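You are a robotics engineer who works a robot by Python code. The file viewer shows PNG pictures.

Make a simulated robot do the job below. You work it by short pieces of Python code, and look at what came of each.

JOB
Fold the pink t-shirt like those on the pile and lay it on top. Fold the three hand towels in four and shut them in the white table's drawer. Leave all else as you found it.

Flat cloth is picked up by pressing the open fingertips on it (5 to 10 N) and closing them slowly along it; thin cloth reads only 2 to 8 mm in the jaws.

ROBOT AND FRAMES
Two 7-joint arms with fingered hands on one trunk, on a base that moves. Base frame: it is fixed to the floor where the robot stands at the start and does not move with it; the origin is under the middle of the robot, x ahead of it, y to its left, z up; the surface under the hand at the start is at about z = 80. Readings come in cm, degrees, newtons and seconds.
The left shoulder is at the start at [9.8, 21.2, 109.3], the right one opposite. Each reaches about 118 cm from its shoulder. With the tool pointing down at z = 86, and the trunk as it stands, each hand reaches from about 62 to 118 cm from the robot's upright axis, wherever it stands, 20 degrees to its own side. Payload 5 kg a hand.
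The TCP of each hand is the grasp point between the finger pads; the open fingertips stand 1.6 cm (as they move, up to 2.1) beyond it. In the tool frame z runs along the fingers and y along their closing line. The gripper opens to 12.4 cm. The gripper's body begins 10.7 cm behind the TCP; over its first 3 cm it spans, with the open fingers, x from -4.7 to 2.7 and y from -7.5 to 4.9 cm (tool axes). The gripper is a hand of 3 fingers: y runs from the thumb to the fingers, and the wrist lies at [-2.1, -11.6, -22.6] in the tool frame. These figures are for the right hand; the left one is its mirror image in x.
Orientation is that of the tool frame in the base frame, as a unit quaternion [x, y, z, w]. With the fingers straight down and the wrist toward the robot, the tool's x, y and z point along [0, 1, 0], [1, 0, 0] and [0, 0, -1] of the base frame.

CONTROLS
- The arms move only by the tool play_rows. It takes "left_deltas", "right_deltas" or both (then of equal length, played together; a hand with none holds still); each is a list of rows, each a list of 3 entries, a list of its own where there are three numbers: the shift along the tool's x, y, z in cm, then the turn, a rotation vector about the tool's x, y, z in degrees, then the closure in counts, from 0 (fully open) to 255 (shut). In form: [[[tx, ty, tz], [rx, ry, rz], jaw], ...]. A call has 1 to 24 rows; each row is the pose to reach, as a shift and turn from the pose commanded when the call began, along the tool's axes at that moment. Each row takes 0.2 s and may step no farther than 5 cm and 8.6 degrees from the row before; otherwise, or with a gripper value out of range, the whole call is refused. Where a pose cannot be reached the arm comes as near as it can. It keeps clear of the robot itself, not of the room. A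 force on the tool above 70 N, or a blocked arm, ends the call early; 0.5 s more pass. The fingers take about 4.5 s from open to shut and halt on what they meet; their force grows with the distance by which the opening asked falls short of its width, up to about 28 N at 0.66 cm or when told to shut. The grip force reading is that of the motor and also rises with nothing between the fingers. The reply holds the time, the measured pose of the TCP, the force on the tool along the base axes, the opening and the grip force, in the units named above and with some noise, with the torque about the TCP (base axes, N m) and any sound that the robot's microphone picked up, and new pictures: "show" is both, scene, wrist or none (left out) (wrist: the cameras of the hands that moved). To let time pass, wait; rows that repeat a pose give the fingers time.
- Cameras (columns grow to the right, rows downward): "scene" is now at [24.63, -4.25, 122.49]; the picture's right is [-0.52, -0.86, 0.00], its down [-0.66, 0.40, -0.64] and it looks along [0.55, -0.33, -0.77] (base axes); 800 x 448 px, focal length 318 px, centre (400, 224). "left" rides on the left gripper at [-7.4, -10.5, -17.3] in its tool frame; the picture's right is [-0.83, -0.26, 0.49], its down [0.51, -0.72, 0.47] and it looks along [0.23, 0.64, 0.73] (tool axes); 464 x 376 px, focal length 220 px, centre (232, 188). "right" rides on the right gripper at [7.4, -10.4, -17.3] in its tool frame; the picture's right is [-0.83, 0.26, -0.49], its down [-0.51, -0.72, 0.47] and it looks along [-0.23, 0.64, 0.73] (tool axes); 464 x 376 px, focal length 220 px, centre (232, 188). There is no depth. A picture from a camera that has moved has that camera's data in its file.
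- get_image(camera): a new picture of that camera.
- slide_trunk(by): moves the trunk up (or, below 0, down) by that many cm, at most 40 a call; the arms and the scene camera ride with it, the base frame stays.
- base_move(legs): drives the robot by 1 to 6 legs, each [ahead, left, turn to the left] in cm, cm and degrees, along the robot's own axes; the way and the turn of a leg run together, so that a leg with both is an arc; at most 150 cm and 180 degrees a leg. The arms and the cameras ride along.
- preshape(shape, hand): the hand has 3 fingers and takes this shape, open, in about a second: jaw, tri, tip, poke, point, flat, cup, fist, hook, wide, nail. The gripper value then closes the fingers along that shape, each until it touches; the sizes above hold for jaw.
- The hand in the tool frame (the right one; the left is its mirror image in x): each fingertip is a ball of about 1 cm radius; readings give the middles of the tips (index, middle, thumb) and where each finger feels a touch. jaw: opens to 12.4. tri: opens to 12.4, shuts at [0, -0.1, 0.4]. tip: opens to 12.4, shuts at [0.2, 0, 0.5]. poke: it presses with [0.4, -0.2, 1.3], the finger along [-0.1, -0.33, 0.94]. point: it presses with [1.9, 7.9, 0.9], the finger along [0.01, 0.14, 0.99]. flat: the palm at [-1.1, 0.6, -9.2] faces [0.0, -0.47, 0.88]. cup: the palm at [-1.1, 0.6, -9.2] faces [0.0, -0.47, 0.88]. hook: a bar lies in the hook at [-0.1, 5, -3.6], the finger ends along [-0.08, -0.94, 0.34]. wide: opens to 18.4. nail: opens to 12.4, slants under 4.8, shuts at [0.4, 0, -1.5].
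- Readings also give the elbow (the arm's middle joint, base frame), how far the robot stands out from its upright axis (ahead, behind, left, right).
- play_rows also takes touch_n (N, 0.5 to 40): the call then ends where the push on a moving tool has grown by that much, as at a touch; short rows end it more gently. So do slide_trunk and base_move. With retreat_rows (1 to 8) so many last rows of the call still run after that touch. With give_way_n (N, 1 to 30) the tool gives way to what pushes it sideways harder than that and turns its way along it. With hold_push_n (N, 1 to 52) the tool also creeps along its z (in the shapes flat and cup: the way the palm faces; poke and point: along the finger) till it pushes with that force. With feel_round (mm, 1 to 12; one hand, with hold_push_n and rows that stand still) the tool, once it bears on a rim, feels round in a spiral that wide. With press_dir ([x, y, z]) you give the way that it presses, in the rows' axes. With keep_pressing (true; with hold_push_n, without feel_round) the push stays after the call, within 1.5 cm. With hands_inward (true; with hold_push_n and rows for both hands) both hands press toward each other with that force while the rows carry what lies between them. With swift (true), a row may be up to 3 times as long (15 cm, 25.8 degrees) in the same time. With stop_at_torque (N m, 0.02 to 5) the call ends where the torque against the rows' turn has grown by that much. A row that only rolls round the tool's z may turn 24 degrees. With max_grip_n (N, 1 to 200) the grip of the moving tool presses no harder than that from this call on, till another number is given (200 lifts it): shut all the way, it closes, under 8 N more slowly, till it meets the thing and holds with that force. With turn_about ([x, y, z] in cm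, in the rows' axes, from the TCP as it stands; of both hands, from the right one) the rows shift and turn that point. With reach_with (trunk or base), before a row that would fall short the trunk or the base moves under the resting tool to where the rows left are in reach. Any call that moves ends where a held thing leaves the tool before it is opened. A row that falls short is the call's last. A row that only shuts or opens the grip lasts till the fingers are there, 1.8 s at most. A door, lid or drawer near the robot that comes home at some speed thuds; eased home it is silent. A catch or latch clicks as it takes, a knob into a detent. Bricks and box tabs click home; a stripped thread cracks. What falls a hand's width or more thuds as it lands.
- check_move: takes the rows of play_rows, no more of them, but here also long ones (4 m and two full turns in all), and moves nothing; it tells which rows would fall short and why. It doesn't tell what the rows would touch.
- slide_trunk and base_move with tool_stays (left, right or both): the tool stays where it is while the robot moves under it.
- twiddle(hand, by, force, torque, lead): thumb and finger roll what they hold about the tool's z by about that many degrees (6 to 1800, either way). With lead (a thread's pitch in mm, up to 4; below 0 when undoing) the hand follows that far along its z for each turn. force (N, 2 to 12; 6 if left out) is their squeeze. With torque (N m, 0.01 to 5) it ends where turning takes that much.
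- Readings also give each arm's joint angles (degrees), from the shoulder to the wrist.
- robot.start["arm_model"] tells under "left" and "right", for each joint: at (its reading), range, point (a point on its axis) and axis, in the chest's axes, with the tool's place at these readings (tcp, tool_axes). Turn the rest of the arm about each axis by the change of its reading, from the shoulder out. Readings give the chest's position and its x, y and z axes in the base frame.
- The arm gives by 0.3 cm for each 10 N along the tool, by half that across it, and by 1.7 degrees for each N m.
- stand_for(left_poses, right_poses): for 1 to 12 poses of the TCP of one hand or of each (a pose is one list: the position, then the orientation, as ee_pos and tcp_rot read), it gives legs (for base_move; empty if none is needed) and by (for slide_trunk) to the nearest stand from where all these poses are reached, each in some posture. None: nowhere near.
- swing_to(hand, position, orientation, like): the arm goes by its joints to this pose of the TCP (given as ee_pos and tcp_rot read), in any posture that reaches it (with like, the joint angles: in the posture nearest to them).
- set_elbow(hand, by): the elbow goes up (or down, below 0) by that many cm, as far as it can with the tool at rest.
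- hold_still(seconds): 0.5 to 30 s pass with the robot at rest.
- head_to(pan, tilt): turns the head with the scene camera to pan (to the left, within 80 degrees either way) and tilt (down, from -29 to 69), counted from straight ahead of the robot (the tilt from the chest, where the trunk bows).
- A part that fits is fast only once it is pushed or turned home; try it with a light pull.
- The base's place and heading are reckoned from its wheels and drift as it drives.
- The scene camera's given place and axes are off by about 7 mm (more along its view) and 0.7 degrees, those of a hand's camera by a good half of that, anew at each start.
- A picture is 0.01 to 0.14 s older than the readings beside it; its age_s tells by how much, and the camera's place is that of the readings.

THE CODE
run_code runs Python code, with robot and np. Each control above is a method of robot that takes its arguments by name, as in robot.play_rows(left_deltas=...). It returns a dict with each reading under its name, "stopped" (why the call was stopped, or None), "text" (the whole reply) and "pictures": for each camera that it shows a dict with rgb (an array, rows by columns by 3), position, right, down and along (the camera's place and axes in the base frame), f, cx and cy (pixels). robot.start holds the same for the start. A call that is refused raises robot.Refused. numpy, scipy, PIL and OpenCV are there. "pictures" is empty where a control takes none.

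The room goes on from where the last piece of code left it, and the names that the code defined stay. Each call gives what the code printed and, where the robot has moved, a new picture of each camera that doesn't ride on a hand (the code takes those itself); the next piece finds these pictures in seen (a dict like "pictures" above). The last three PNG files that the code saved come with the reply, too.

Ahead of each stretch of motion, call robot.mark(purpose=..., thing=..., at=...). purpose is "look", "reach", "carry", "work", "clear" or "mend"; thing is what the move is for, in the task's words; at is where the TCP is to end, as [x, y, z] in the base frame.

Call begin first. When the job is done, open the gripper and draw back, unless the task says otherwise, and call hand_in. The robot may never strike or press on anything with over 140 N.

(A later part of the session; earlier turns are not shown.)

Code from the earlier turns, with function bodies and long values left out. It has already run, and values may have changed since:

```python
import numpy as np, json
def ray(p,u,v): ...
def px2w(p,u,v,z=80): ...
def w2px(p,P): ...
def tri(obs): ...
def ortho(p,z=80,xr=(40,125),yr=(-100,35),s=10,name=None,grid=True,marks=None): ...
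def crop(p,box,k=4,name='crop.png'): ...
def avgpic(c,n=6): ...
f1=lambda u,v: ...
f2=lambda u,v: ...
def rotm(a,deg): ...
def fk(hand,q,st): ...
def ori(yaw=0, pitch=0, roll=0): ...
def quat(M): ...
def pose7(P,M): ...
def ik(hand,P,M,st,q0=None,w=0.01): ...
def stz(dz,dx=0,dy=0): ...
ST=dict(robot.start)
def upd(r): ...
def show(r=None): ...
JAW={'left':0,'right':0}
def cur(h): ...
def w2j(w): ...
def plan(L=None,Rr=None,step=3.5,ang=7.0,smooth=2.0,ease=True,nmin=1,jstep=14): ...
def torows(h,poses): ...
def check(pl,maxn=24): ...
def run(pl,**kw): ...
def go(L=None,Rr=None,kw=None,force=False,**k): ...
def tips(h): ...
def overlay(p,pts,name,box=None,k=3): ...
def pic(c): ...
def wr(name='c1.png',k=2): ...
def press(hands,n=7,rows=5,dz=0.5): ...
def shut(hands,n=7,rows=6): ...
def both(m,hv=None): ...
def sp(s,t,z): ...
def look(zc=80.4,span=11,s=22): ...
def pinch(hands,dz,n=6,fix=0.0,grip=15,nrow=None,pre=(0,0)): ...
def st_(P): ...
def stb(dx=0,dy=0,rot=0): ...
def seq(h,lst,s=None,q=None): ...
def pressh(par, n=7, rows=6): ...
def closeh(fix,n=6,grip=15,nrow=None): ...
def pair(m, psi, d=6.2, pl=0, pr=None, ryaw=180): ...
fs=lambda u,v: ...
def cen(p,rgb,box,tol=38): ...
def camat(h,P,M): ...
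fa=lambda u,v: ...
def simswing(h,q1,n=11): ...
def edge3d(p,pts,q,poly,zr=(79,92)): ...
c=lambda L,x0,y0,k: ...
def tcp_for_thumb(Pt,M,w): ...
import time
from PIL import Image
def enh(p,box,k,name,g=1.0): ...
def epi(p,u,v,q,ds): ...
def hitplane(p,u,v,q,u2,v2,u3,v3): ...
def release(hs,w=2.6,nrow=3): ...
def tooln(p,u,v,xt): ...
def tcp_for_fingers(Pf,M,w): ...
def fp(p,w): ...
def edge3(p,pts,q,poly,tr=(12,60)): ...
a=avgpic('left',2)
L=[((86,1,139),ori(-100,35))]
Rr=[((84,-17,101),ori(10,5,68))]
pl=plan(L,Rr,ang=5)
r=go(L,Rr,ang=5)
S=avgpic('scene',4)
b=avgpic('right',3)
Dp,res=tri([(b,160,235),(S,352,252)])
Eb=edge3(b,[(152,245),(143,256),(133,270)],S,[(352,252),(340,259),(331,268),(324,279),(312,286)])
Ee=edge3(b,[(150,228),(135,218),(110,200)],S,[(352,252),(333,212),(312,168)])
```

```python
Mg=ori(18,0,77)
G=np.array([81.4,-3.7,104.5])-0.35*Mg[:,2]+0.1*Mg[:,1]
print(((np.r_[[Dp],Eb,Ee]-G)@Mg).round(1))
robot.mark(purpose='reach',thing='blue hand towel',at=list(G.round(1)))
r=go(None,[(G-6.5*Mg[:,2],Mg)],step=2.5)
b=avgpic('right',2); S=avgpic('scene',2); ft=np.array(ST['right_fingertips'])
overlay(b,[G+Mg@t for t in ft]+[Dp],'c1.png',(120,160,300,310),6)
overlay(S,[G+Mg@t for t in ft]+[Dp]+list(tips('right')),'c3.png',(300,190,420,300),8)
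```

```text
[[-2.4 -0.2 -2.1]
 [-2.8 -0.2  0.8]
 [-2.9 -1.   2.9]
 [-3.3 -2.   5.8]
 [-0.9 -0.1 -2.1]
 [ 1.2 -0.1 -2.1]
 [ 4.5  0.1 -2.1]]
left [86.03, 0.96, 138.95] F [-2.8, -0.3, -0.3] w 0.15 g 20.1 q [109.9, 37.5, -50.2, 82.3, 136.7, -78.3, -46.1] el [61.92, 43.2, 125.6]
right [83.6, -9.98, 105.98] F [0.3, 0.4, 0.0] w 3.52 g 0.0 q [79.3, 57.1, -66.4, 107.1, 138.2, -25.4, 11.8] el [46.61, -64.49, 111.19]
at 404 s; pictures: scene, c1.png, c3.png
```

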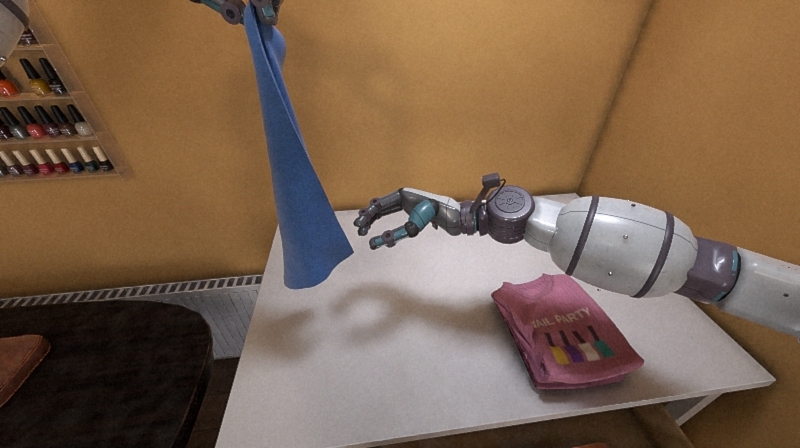

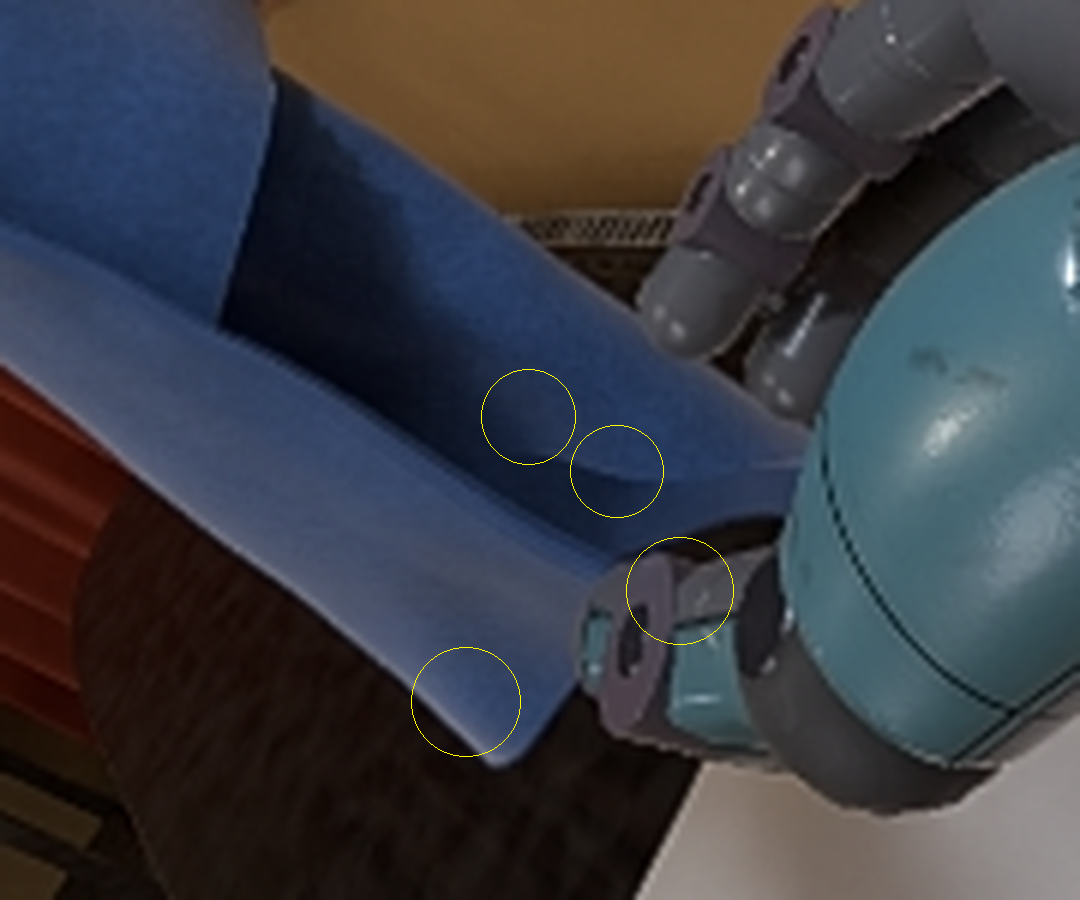

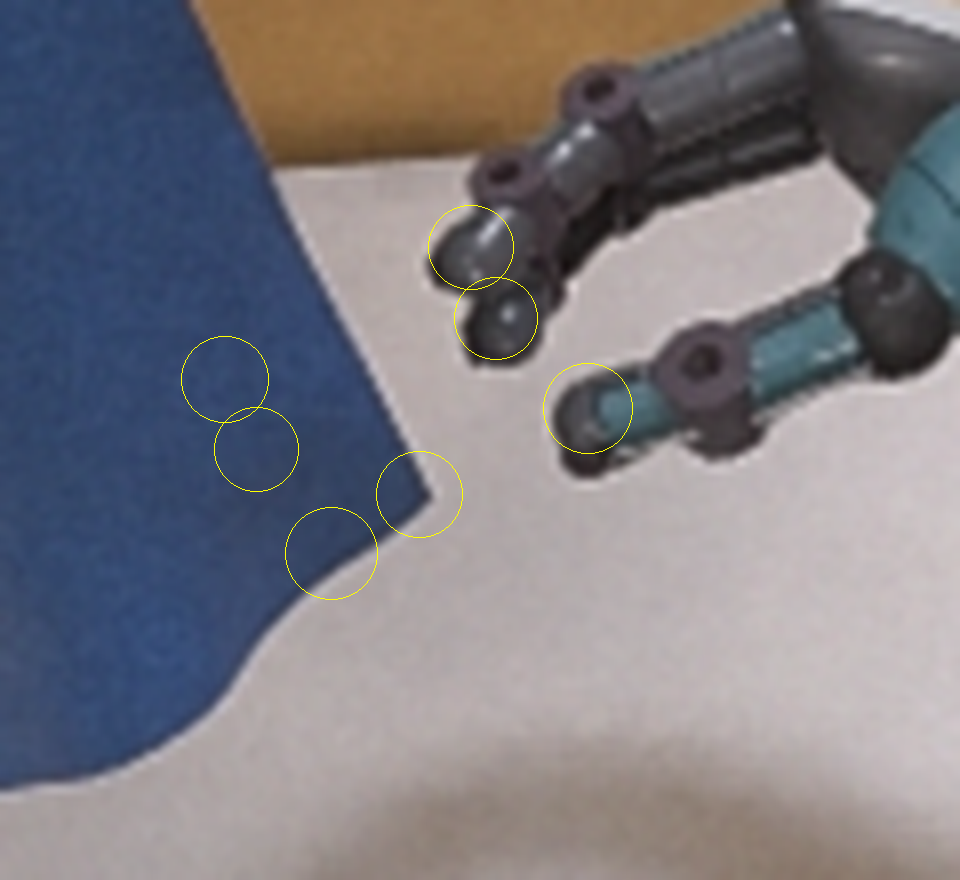

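```python
r=go(None,[(G,Mg)],step=1.8)
r=closeh({'right':0},n=0,grip=20)
d0=np.linalg.norm(cur('left')[0]-cur('right')[0]); print(d0)
assert ST['right_fingertips'][0][1]>0.9
L=[((85,5,132),ori(-70,28)),((83,10,122),ori(-30,18,3)),((82,11.5,114),ori(0,12,6))]
Rr=[((82,-13,107),ori(12,4,55)),((82,-21,111),ori(5,9,25)),((82,-23.5,114),ori(0,12,2))]
pl=plan(L,Rr,step=2.6,ang=6); print([round(float(np.linalg.norm(l[0]-r_[0])),1) for l,r_ in zip(pl['left'],pl['right'])])
robot.mark(purpose='work',thing='blue hand towel',at=[82,-23.5,114])
r=go(L,Rr,step=2.6,ang=6)
time.sleep(1.0)
S=avgpic('scene',3); a,b=wr()
enh(S,(200,150,510,340),5,'c3.png',1.2)
```

```text
left [86.04, 0.97, 138.98] F [-3.0, -0.8, -0.4] w 0.15 g 19.4 q [109.7, 37.5, -50.2, 82.3, 136.7, -78.3, -46.2] el [61.9, 43.21, 125.7]
right [81.63, -4.03, 104.65] F [0.4, 0.8, 0.2] w 3.52 g 0.0 q [81.8, 53.8, -72.6, 110.4, 131.8, -17.8, 17.5] el [49.0, -62.7, 110.92]
left [86.04, 0.96, 138.99] F [-2.8, -0.4, -0.3] w 0.15 g 19.9 q [109.7, 37.5, -50.2, 82.3, 136.7, -78.3, -46.2] el [61.9, 43.21, 125.7]
right [81.63, -4.04, 104.66] F [0.3, 0.9, 0.1] w 0.66 g 19.2 q [81.8, 53.8, -72.6, 110.4, 131.8, -17.8, 17.5] el [49.0, -62.7, 110.92]
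[('right', [[0.82, 1.19, 0.38], [-1.57, 0.99, 0.29], [0.03, -1.06, 0.15]])]
34.97137400789396
[34.3, 33.1, 32.1, 31.5, 31.0, 30.7, 30.4, 30.3, 30.4, 30.7, 31.2, 31.9, 32.5, 32.9, 33.2, 33.5, 34.0, 34.6, 35.0]
left [81.9, 11.49, 114.02] F [-0.4, -0.1, -0.7] w 0.18 g 20.1 q [114.0, 54.5, -78.8, 131.5, 48.0, -90.7, 72.1] el [52.89, 53.11, 127.1]
right [81.97, -23.48, 113.97] F [0.2, 0.4, 0.0] w 0.64 g 19.8 q [138.0, 61.1, -106.5, 131.9, 53.3, -69.4, 80.1] el [46.7, -66.3, 136.1]
at 417 s; pictures: scene, c1.png, c3.png
```

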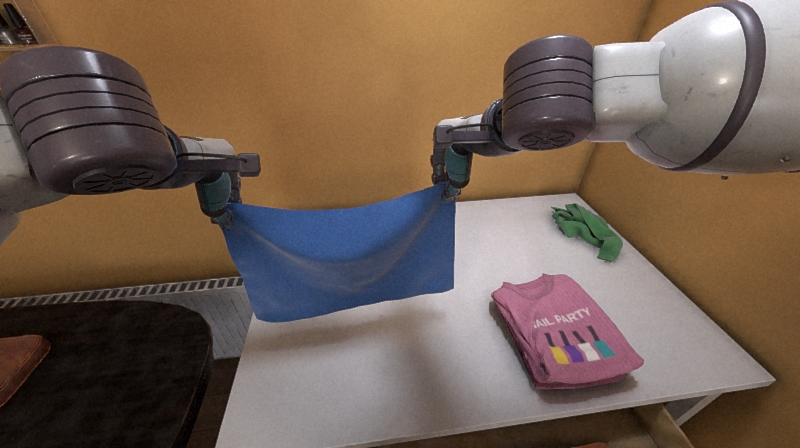

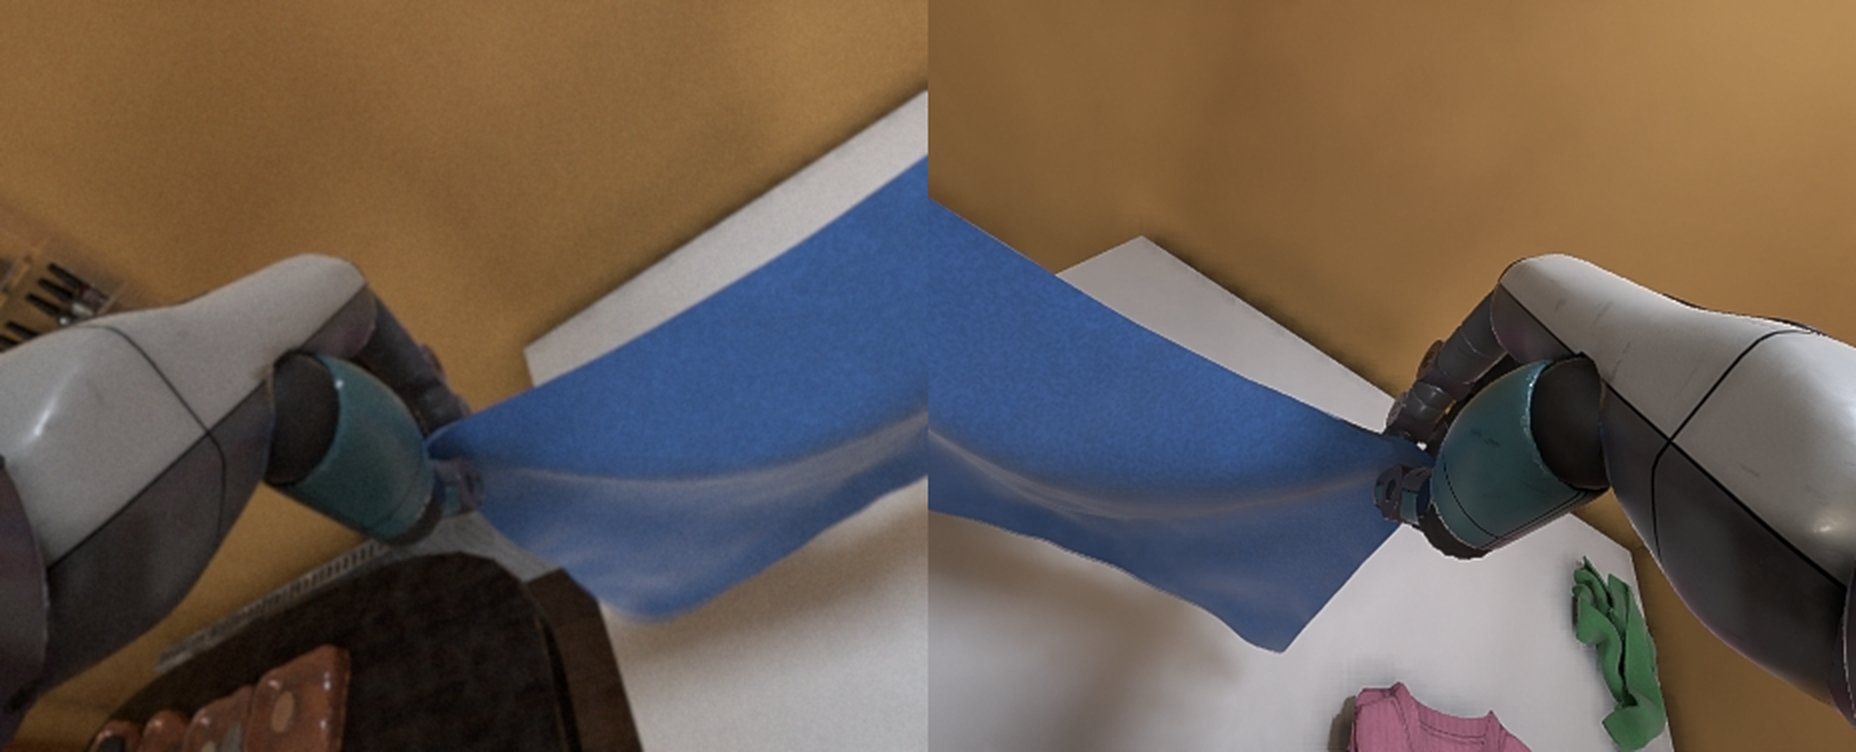

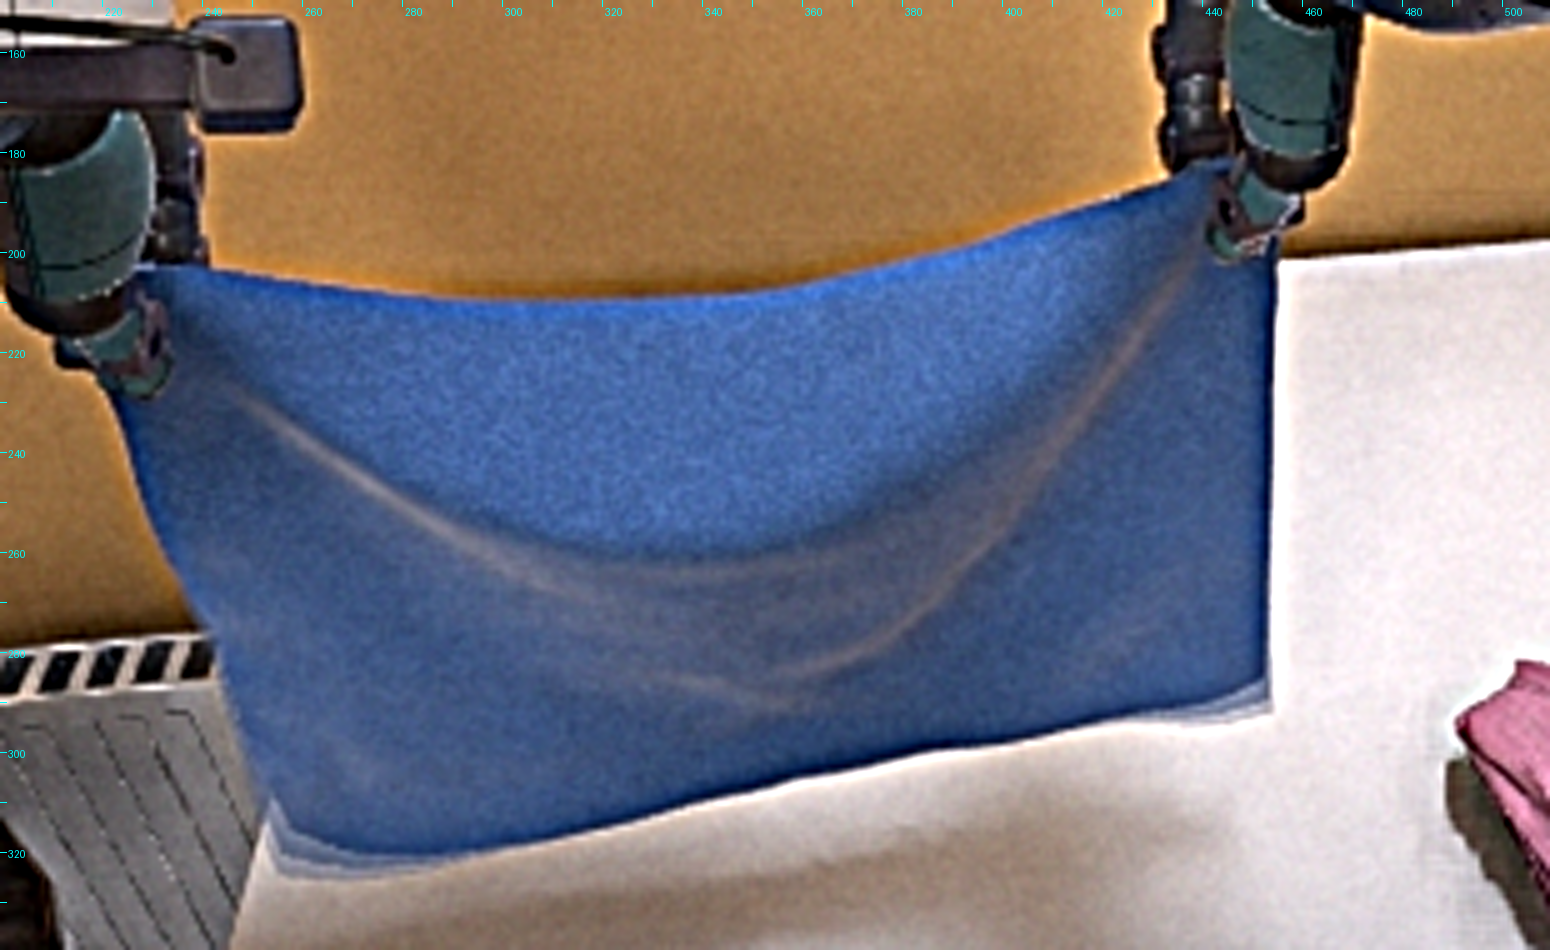

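```python
print(tri([(b,177,326),(S,453,288)])); print(tri([(a,325,311),(S,262,321)]))
xs=[80,84.5,90,95.5,99.5]; zl=[107.5,104.3,101,96.5,92.8]
L=[((x,12.0,z),ori(0,p,5)) for x,z,p in zip(xs,zl,[6,0,0,0,0])]
Rr=[((x,-24.6,z+0.1),ori(0,p,2)) for x,z,p in zip(xs,zl,[6,0,0,0,0])]
print(check(plan(L,Rr))[1][:300])
robot.mark(purpose='work',thing='blue hand towel',at=[99.5,-24.6,92.9])
r=go(L,Rr,step=2.2,ang=5.5)
S=avgpic('scene',3); a,b=wr()
ortho(S,80.4,(70,112),(-40,25),16,'c3.png')
```

```text
(array([ 81.46460712, -27.71341278,  88.15798512]), [np.float64(0.07426850244114061), np.float64(0.07426850244114723)])
(array([81.03259379, 12.7711919 , 88.43354663]), [np.float64(0.23089565723226363), np.float64(0.23089565723226665)])
every row is in reach
left fingertips at the last pose, as now bent (base frame): [[100.4, 11.2, 92.2], [100.3, 13.5, 92.6], [98.8, 12.1, 92.6]]
right fingertips at the last pose, as now bent (base frame): [[100.5, -23.8, 92.5], [100.3, -26.2, 92.5], [98.5, -24.6, 92.6]]
left [99.41, 11.95, 92.76] F [-0.4, -0.5, -0.2] w 0.18 g 20.0 q [101.8, 42.2, -85.7, 96.3, 46.2, -70.0, 59.1] el [59.2, 45.72, 118.59]
right [99.41, -24.63, 92.84] F [0.0, 0.5, -0.1] w 0.64 g 19.8 q [120.6, 45.1, -112.3, 96.6, 57.1, -50.4, 68.9] el [58.39, -57.59, 129.19]
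at 422 s; pictures: scene, c1.png, c3.png
```

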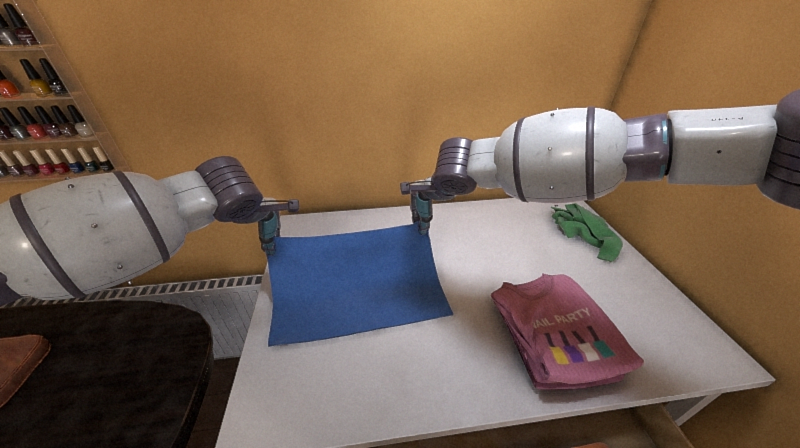

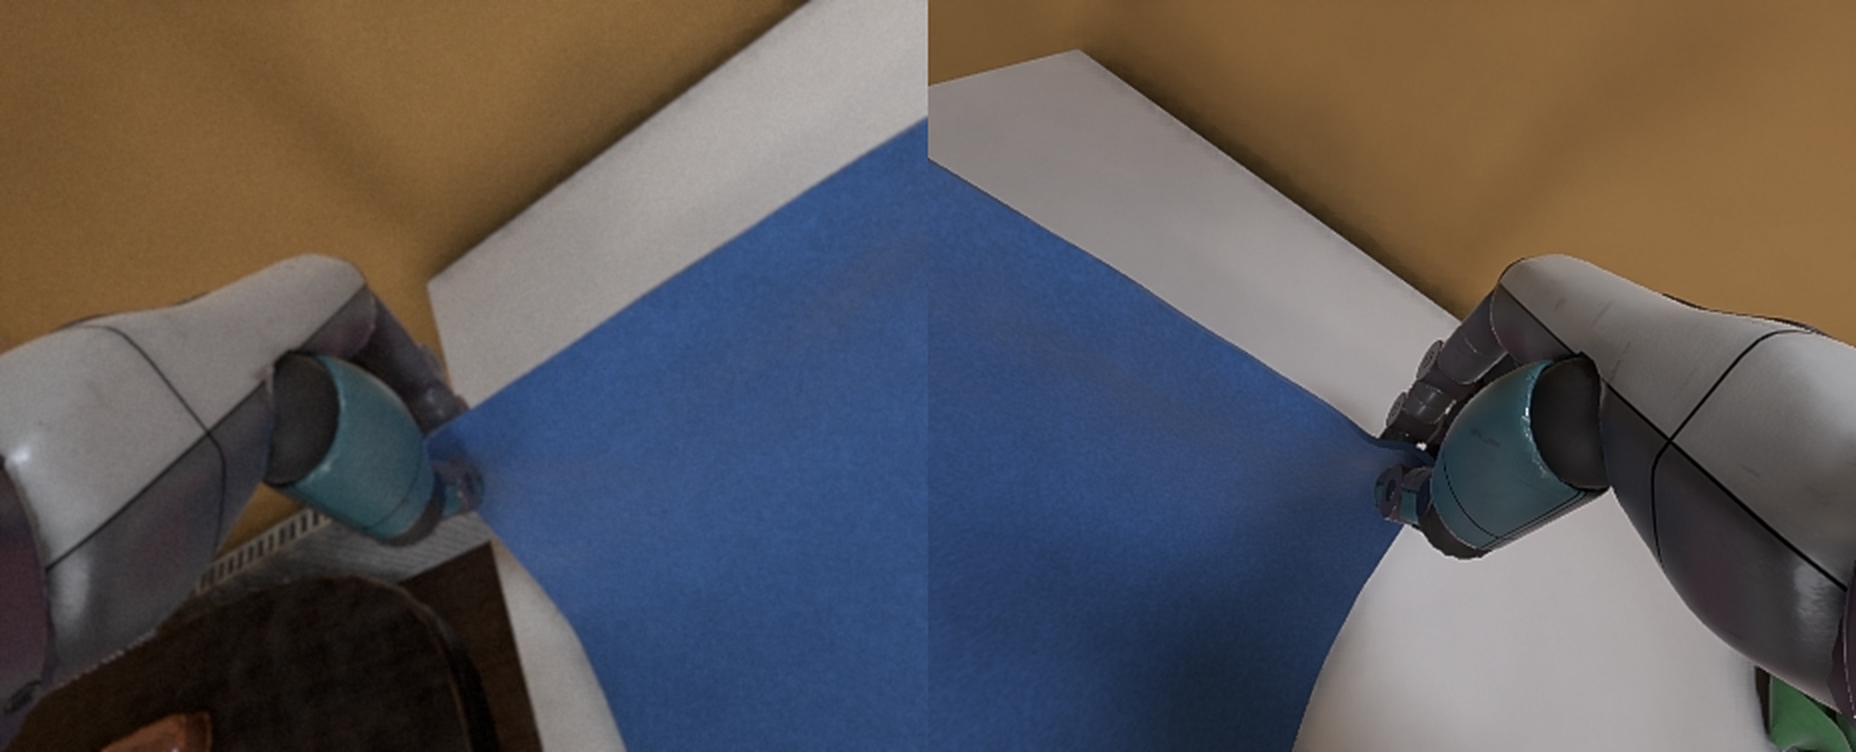

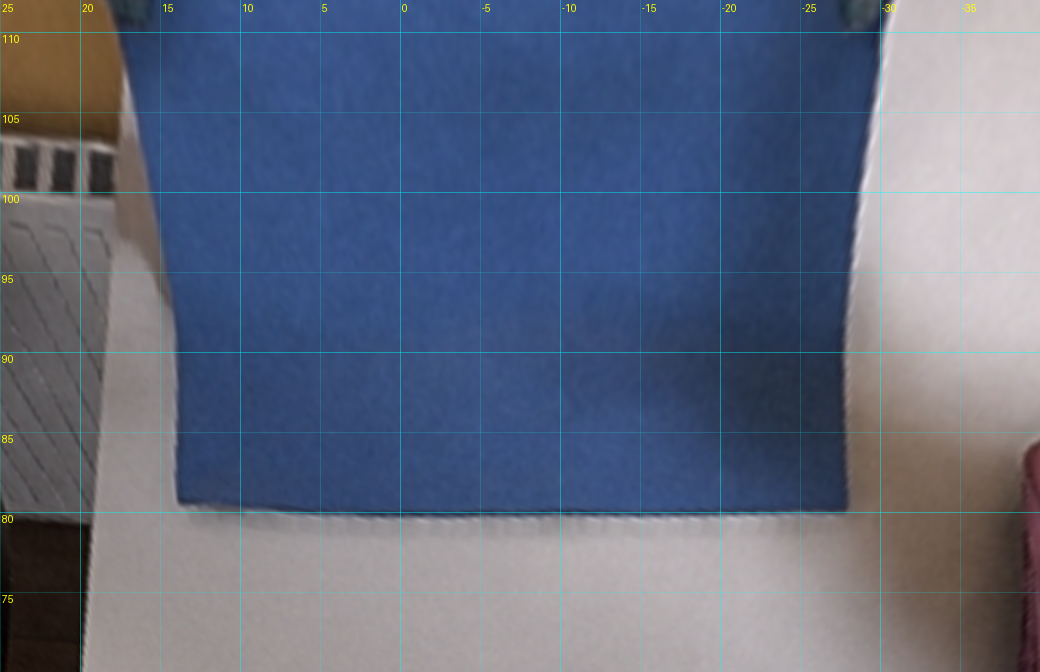

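```python
xs=[95,90.5,87,85.0]; zs=[92.3,90,86.3,82.9]; ps=[10,22,31,35]
L=[((x,11.8,z),ori(0,p,3)) for x,z,p in zip(xs,zs,ps)]
Rr=[((x-0.4,-25.1,z+0.5),ori(0,p,0)) for x,z,p in zip(xs,zs,ps)]
robot.mark(purpose='work',thing='blue hand towel',at=[85,11.8,82.9])
r=go(L,Rr,step=1.8,ang=5.0,smooth=1.0)
S=avgpic('scene',3); a,b=wr()
ortho(S,81,(70,112),(-40,25),16,'c3.png')
```

```text
left [85.05, 11.87, 82.83] F [-0.1, 0.6, -0.3] w 0.18 g 19.9 q [78.4, 53.2, -92.7, 121.1, -21.7, -72.3, 97.7] el [47.6, 52.39, 107.89]
right [84.64, -25.06, 83.4] F [0.2, 0.2, 0.3] w 0.57 g 19.8 q [97.4, 56.0, -115.1, 122.2, -21.2, -70.4, 112.2] el [49.99, -64.01, 116.49]
at 425 s; pictures: scene, c1.png, c3.png
```

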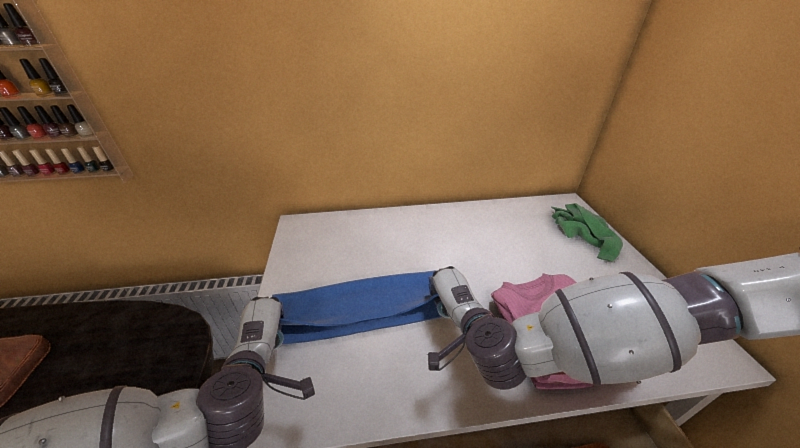

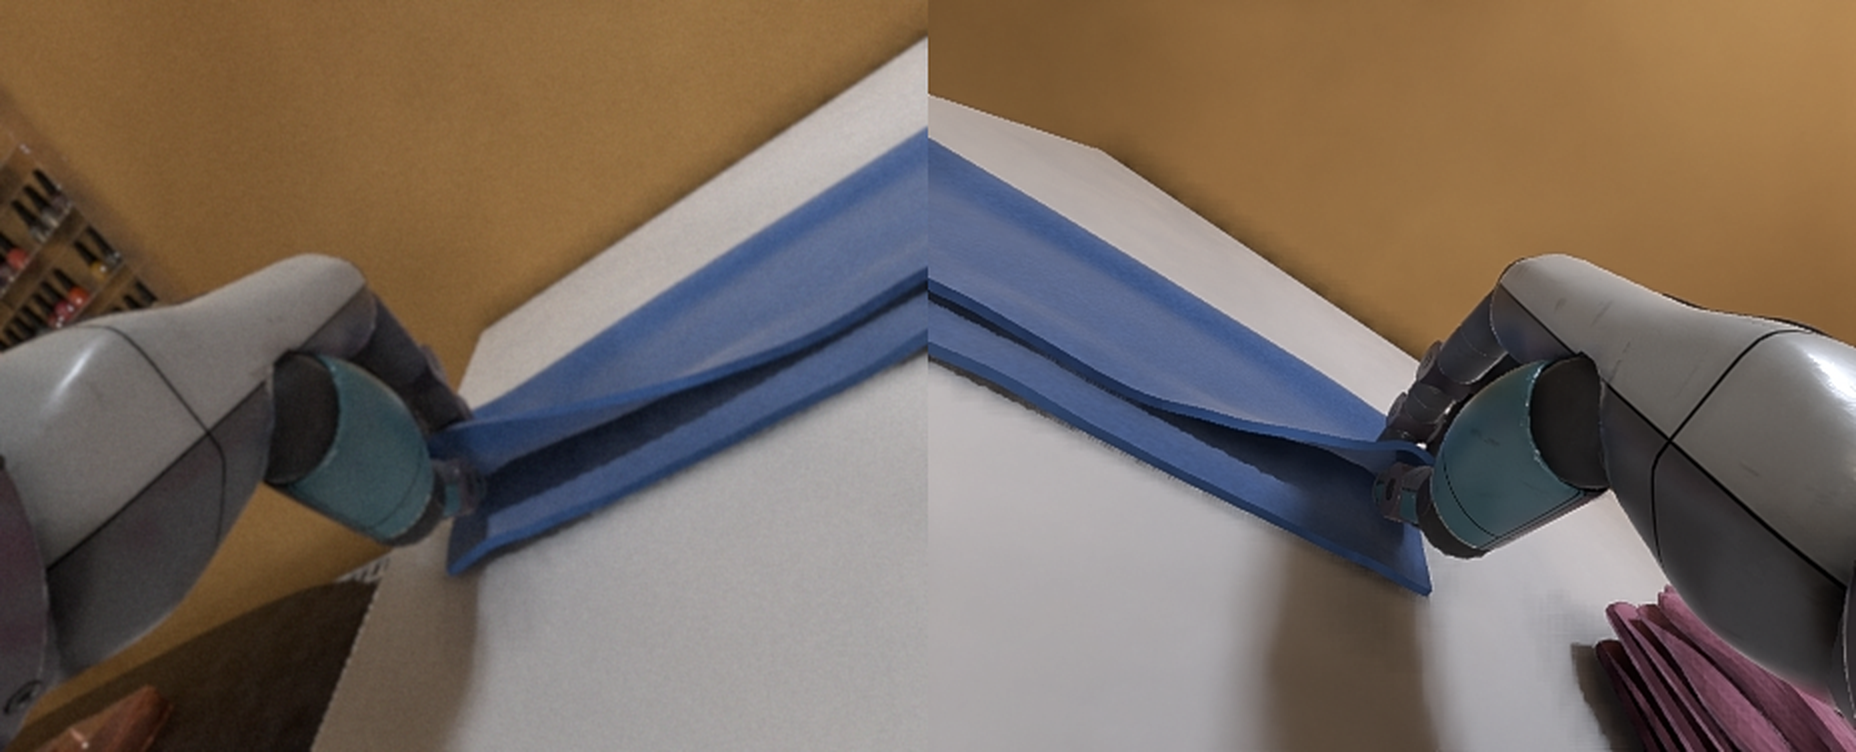

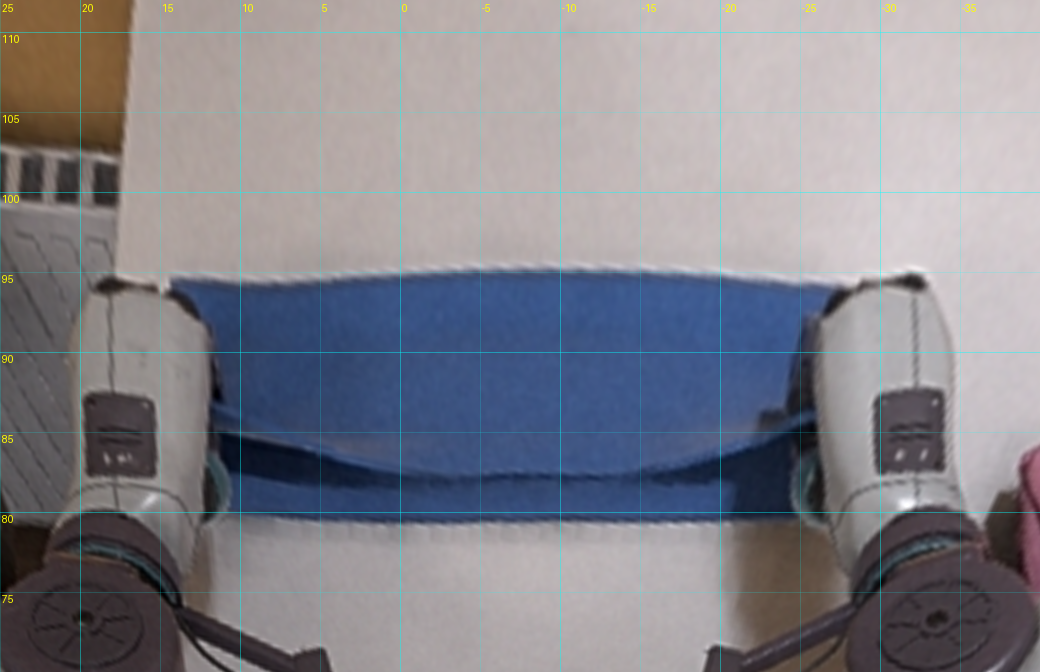

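```python
Pl,Ml=cur('left'); Pr,Mr=cur('right')
r=go([(Pl+[-1.2,0,-0.1],Ml)],[(Pr+[-1.2,0,-0.1],Mr)],nmin=2)
robot.mark(purpose='clear',thing='blue hand towel',at=[82,14,93])
release(['left','right'])
Pl,Ml=cur('left'); Pr,Mr=cur('right')
L=[(Pl+[-2,2.5,0.6],Ml),(Pl+[-4.5,5,2.4],Ml),(Pl+[-4,4.5,9],ori(-20,22,-3)),((84,9,95),ori(-55,12),w2j(4.5)),((86.5,1,93),ori(-88,2),w2j(7))]
Rr=[(Pr+[-2,-2.2,0.6],Mr),(Pr+[-4.5,-4,2.6],Mr),(Pr+[-3,-5,11],ori(3,25)),((85,-42,99),ori(8,20),w2j(3.5)),((88,-58,99),ori(10,18),w2j(4.5))]
r=go(L,Rr,step=2.8,smooth=1.0)
S=avgpic('scene',5); a,b=wr()
ortho(S,81,(70,112),(-40,25),16,'c3.png')
```

```text
left [83.9, 11.88, 82.69] F [0.0, 0.8, -0.4] w 0.18 g 20.0 q [77.5, 53.7, -92.7, 122.3, -22.6, -73.1, 97.7] el [46.99, 52.6, 107.72]
right [83.45, -25.07, 83.37] F [0.3, 0.3, 0.2] w 0.57 g 20.1 q [96.6, 56.6, -115.1, 123.6, -22.0, -71.3, 112.0] el [49.49, -64.3, 116.31]
left [84.51, 11.87, 83.26] F [0.6, 0.8, 0.3] w 2.53 g 0.0 q [77.9, 53.5, -92.1, 122.1, -21.7, -72.7, 97.1] el [47.31, 52.59, 107.92]
right [84.14, -25.11, 83.83] F [0.1, 0.3, 0.3] w 2.46 g 0.0 q [97.1, 56.6, -114.5, 123.2, -21.1, -70.6, 111.5] el [49.6, -64.3, 116.51]
left [86.54, 0.98, 93.04] F [-3.0, -1.4, 0.2] w 6.73 g 0.0 q [116.3, 41.8, -106.5, 95.6, 120.4, -45.1, -50.2] el [60.19, 45.61, 126.89]
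right [88.12, -57.98, 99.03] F [0.1, 0.4, 0.6] w 4.38 g 0.1 q [128.0, 86.2, -116.2, 104.7, 70.4, -23.6, 20.6] el [28.9, -73.7, 126.7]
at 432 s; pictures: scene, c1.png, c3.png
```

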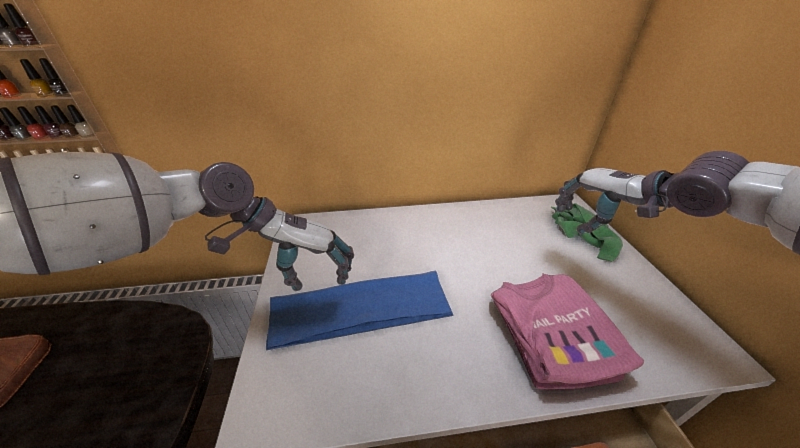

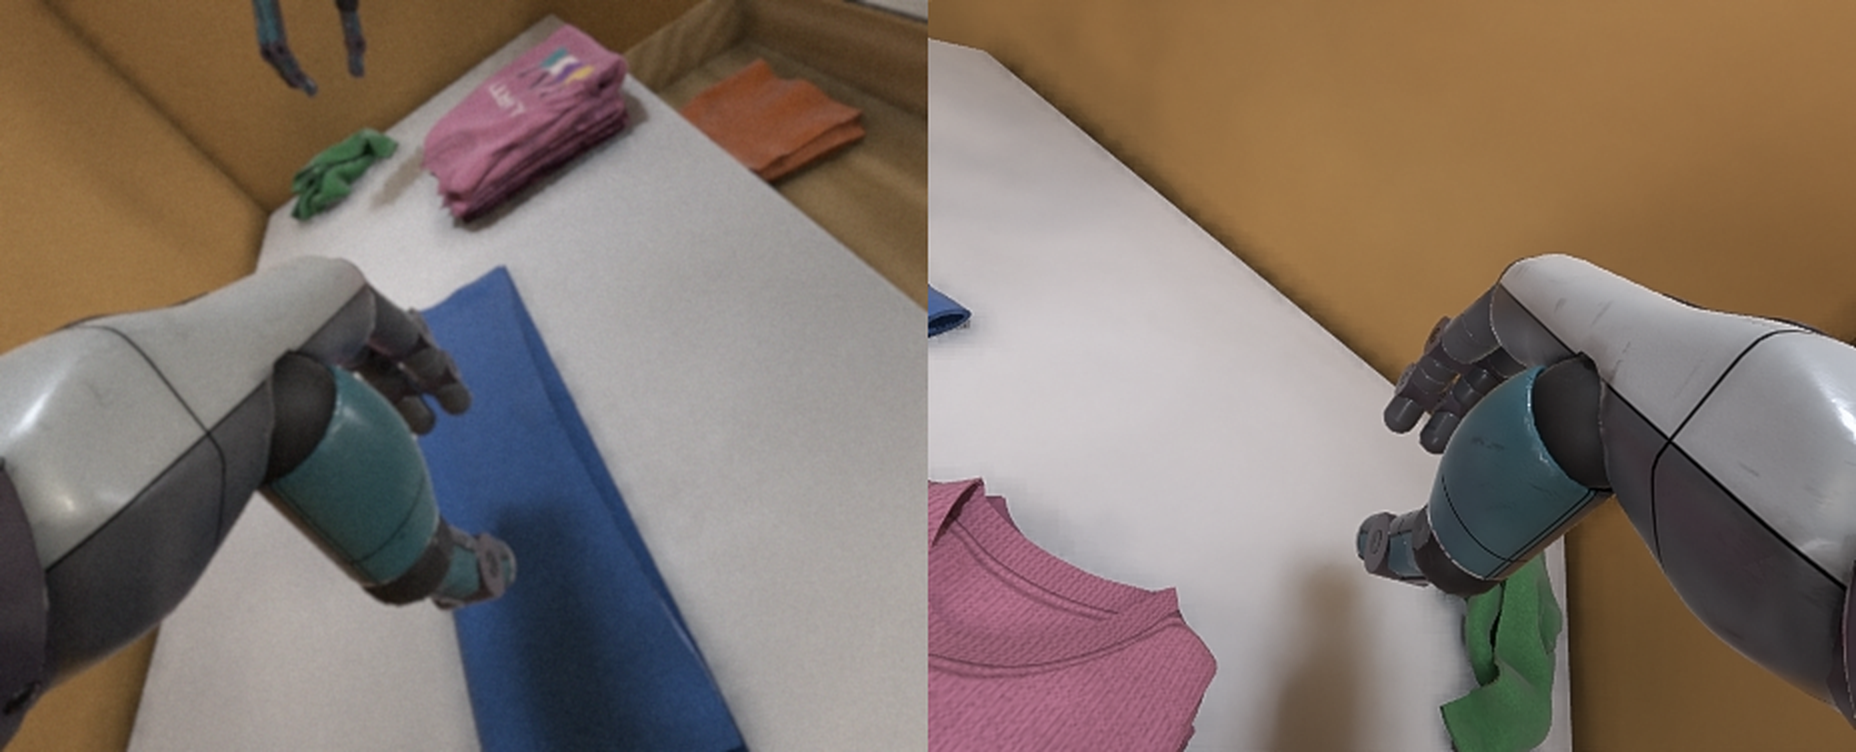

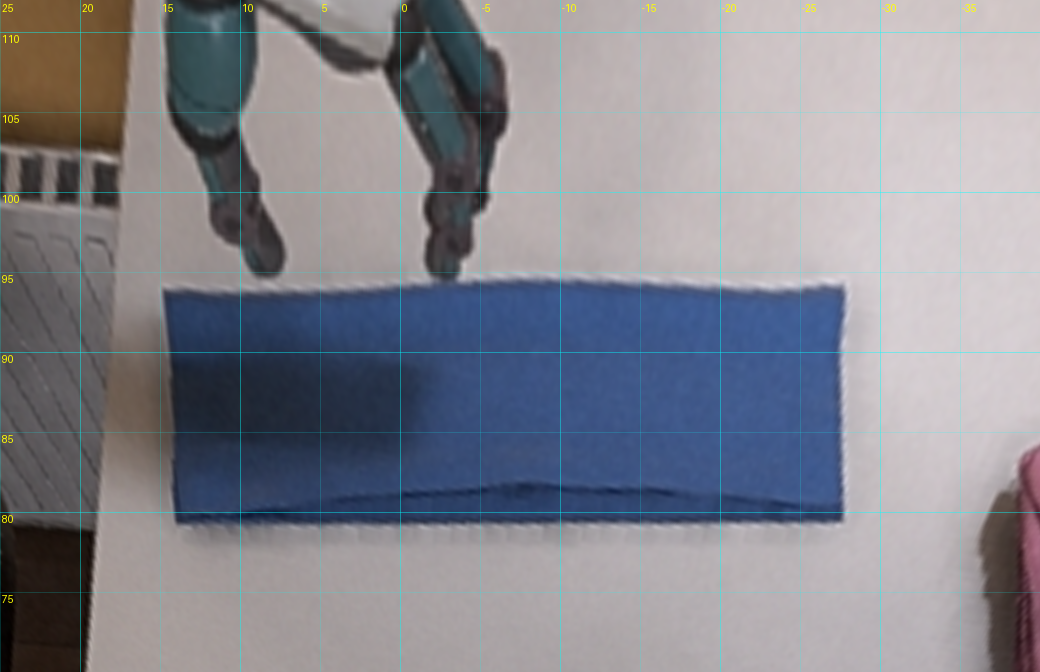

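```python
a=avgpic('left',6); S=avgpic('scene',8)
print(px2w(a,251.5,133.5,80.8).round(1))
overlay(S,list(tips('left')),'c3.png',(255,225,385,300),10)
enh(a,(200,110,300,190),9,'c1.png',1.3)
```

```text
[ 81.6 -26.4  80.8]
at 432 s; pictures: c3.png, c1.png
```

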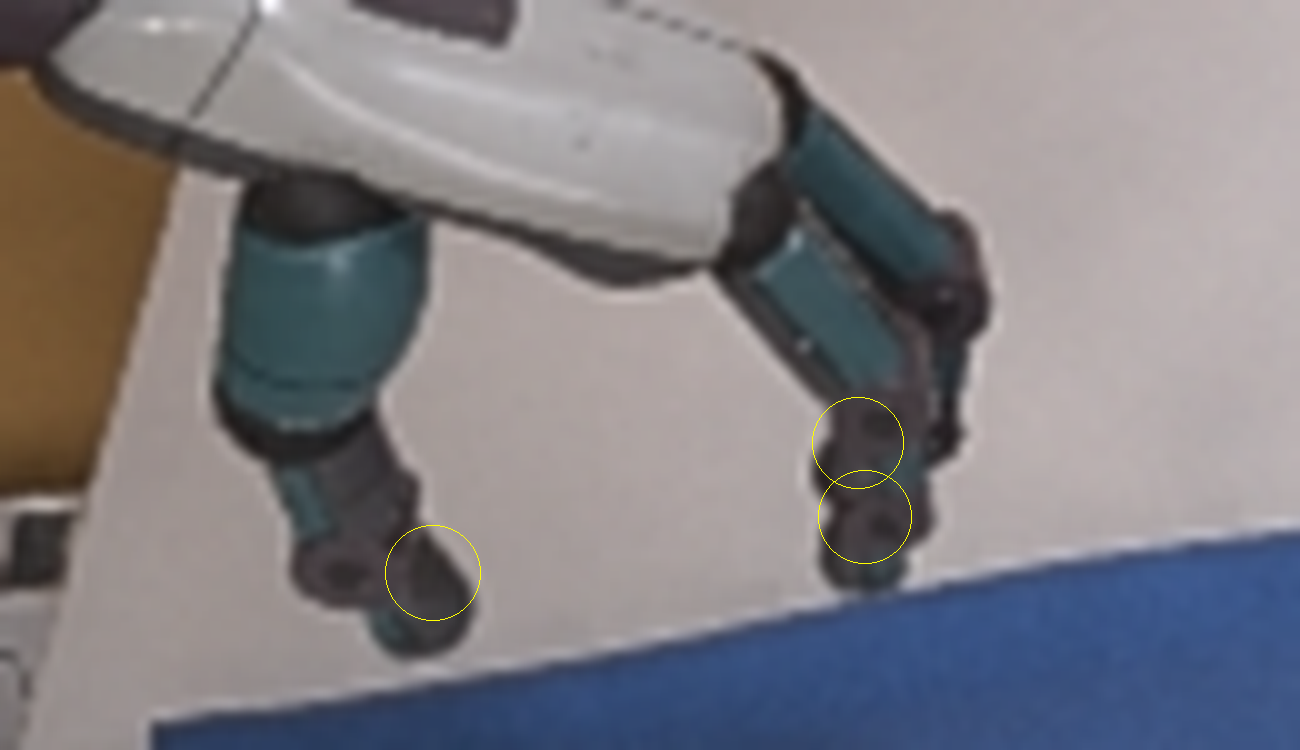

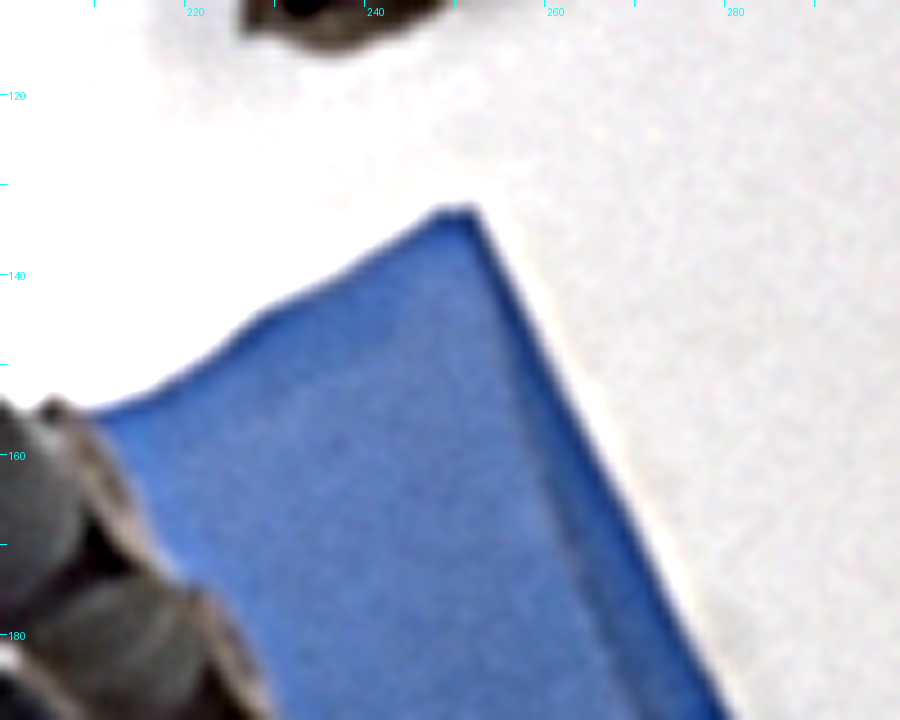

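```python
Ml=ori(-90,0); Pm=np.array([87.5,-8.0,82.4])
robot.mark(purpose='reach',thing='blue hand towel',at=list(Pm))
r=go([(Pm+[0,1.2,3.2],Ml,w2j(7.2)),(Pm,Ml)],None,smooth=0.8,step=2.8)
pressh({'left':(0,0,0.35)},n=6,rows=4)
robot.mark(purpose='work',thing='blue hand towel',at=list(Pm))
r=closeh({'left':0},n=6,grip=20)
S=avgpic('scene',3); a=avgpic('left',2)
ortho(S,81,(70,112),(-40,25),16,'c3.png'); Image.fromarray(a['rgb']).resize((928,752),Image.LANCZOS).save('c1.png')
```

```text
left [87.55, -7.98, 82.35] F [-2.0, -0.9, 3.0] w 7.04 g 0.0 q [110.2, 29.1, -110.2, 86.7, 117.1, -38.4, -50.2] el [65.5, 36.61, 122.0]
right [88.07, -58.0, 98.98] F [0.0, 0.3, 0.1] w 4.38 g 0.1 q [128.1, 86.3, -116.1, 104.8, 70.1, -23.7, 21.0] el [28.8, -73.71, 126.59]
left [87.54, -7.96, 82.25] F [-2.8, -0.2, 6.3] w 7.15 g 0.0 q [109.9, 29.2, -110.0, 86.6, 117.0, -38.4, -50.5] el [65.4, 36.6, 121.79]
right [88.07, -58.01, 99.01] F [0.1, 0.2, 0.2] w 4.38 g 0.2 q [128.1, 86.3, -116.1, 104.8, 70.2, -23.7, 20.9] el [28.8, -73.71, 126.59]
[('left', [0.16, -0.43, 0.18])]
left [87.57, -8.04, 82.16] F [-2.7, -2.3, 5.8] w 1.58 g 19.7 q [109.7, 29.2, -109.8, 86.5, 116.8, -38.5, -50.4] el [65.41, 36.58, 121.62]
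right [88.08, -58.04, 99.01] F [0.3, 0.2, 0.3] w 4.38 g 0.0 q [128.1, 86.3, -116.1, 104.8, 70.2, -23.7, 20.9] el [28.8, -73.71, 126.59]
[('left', [[-0.74, 1.66, 0.44], [1.45, 1.75, 0.33], [-0.11, -1.0, 0.02]])]
at 440 s; pictures: scene, c3.png, c1.png
```

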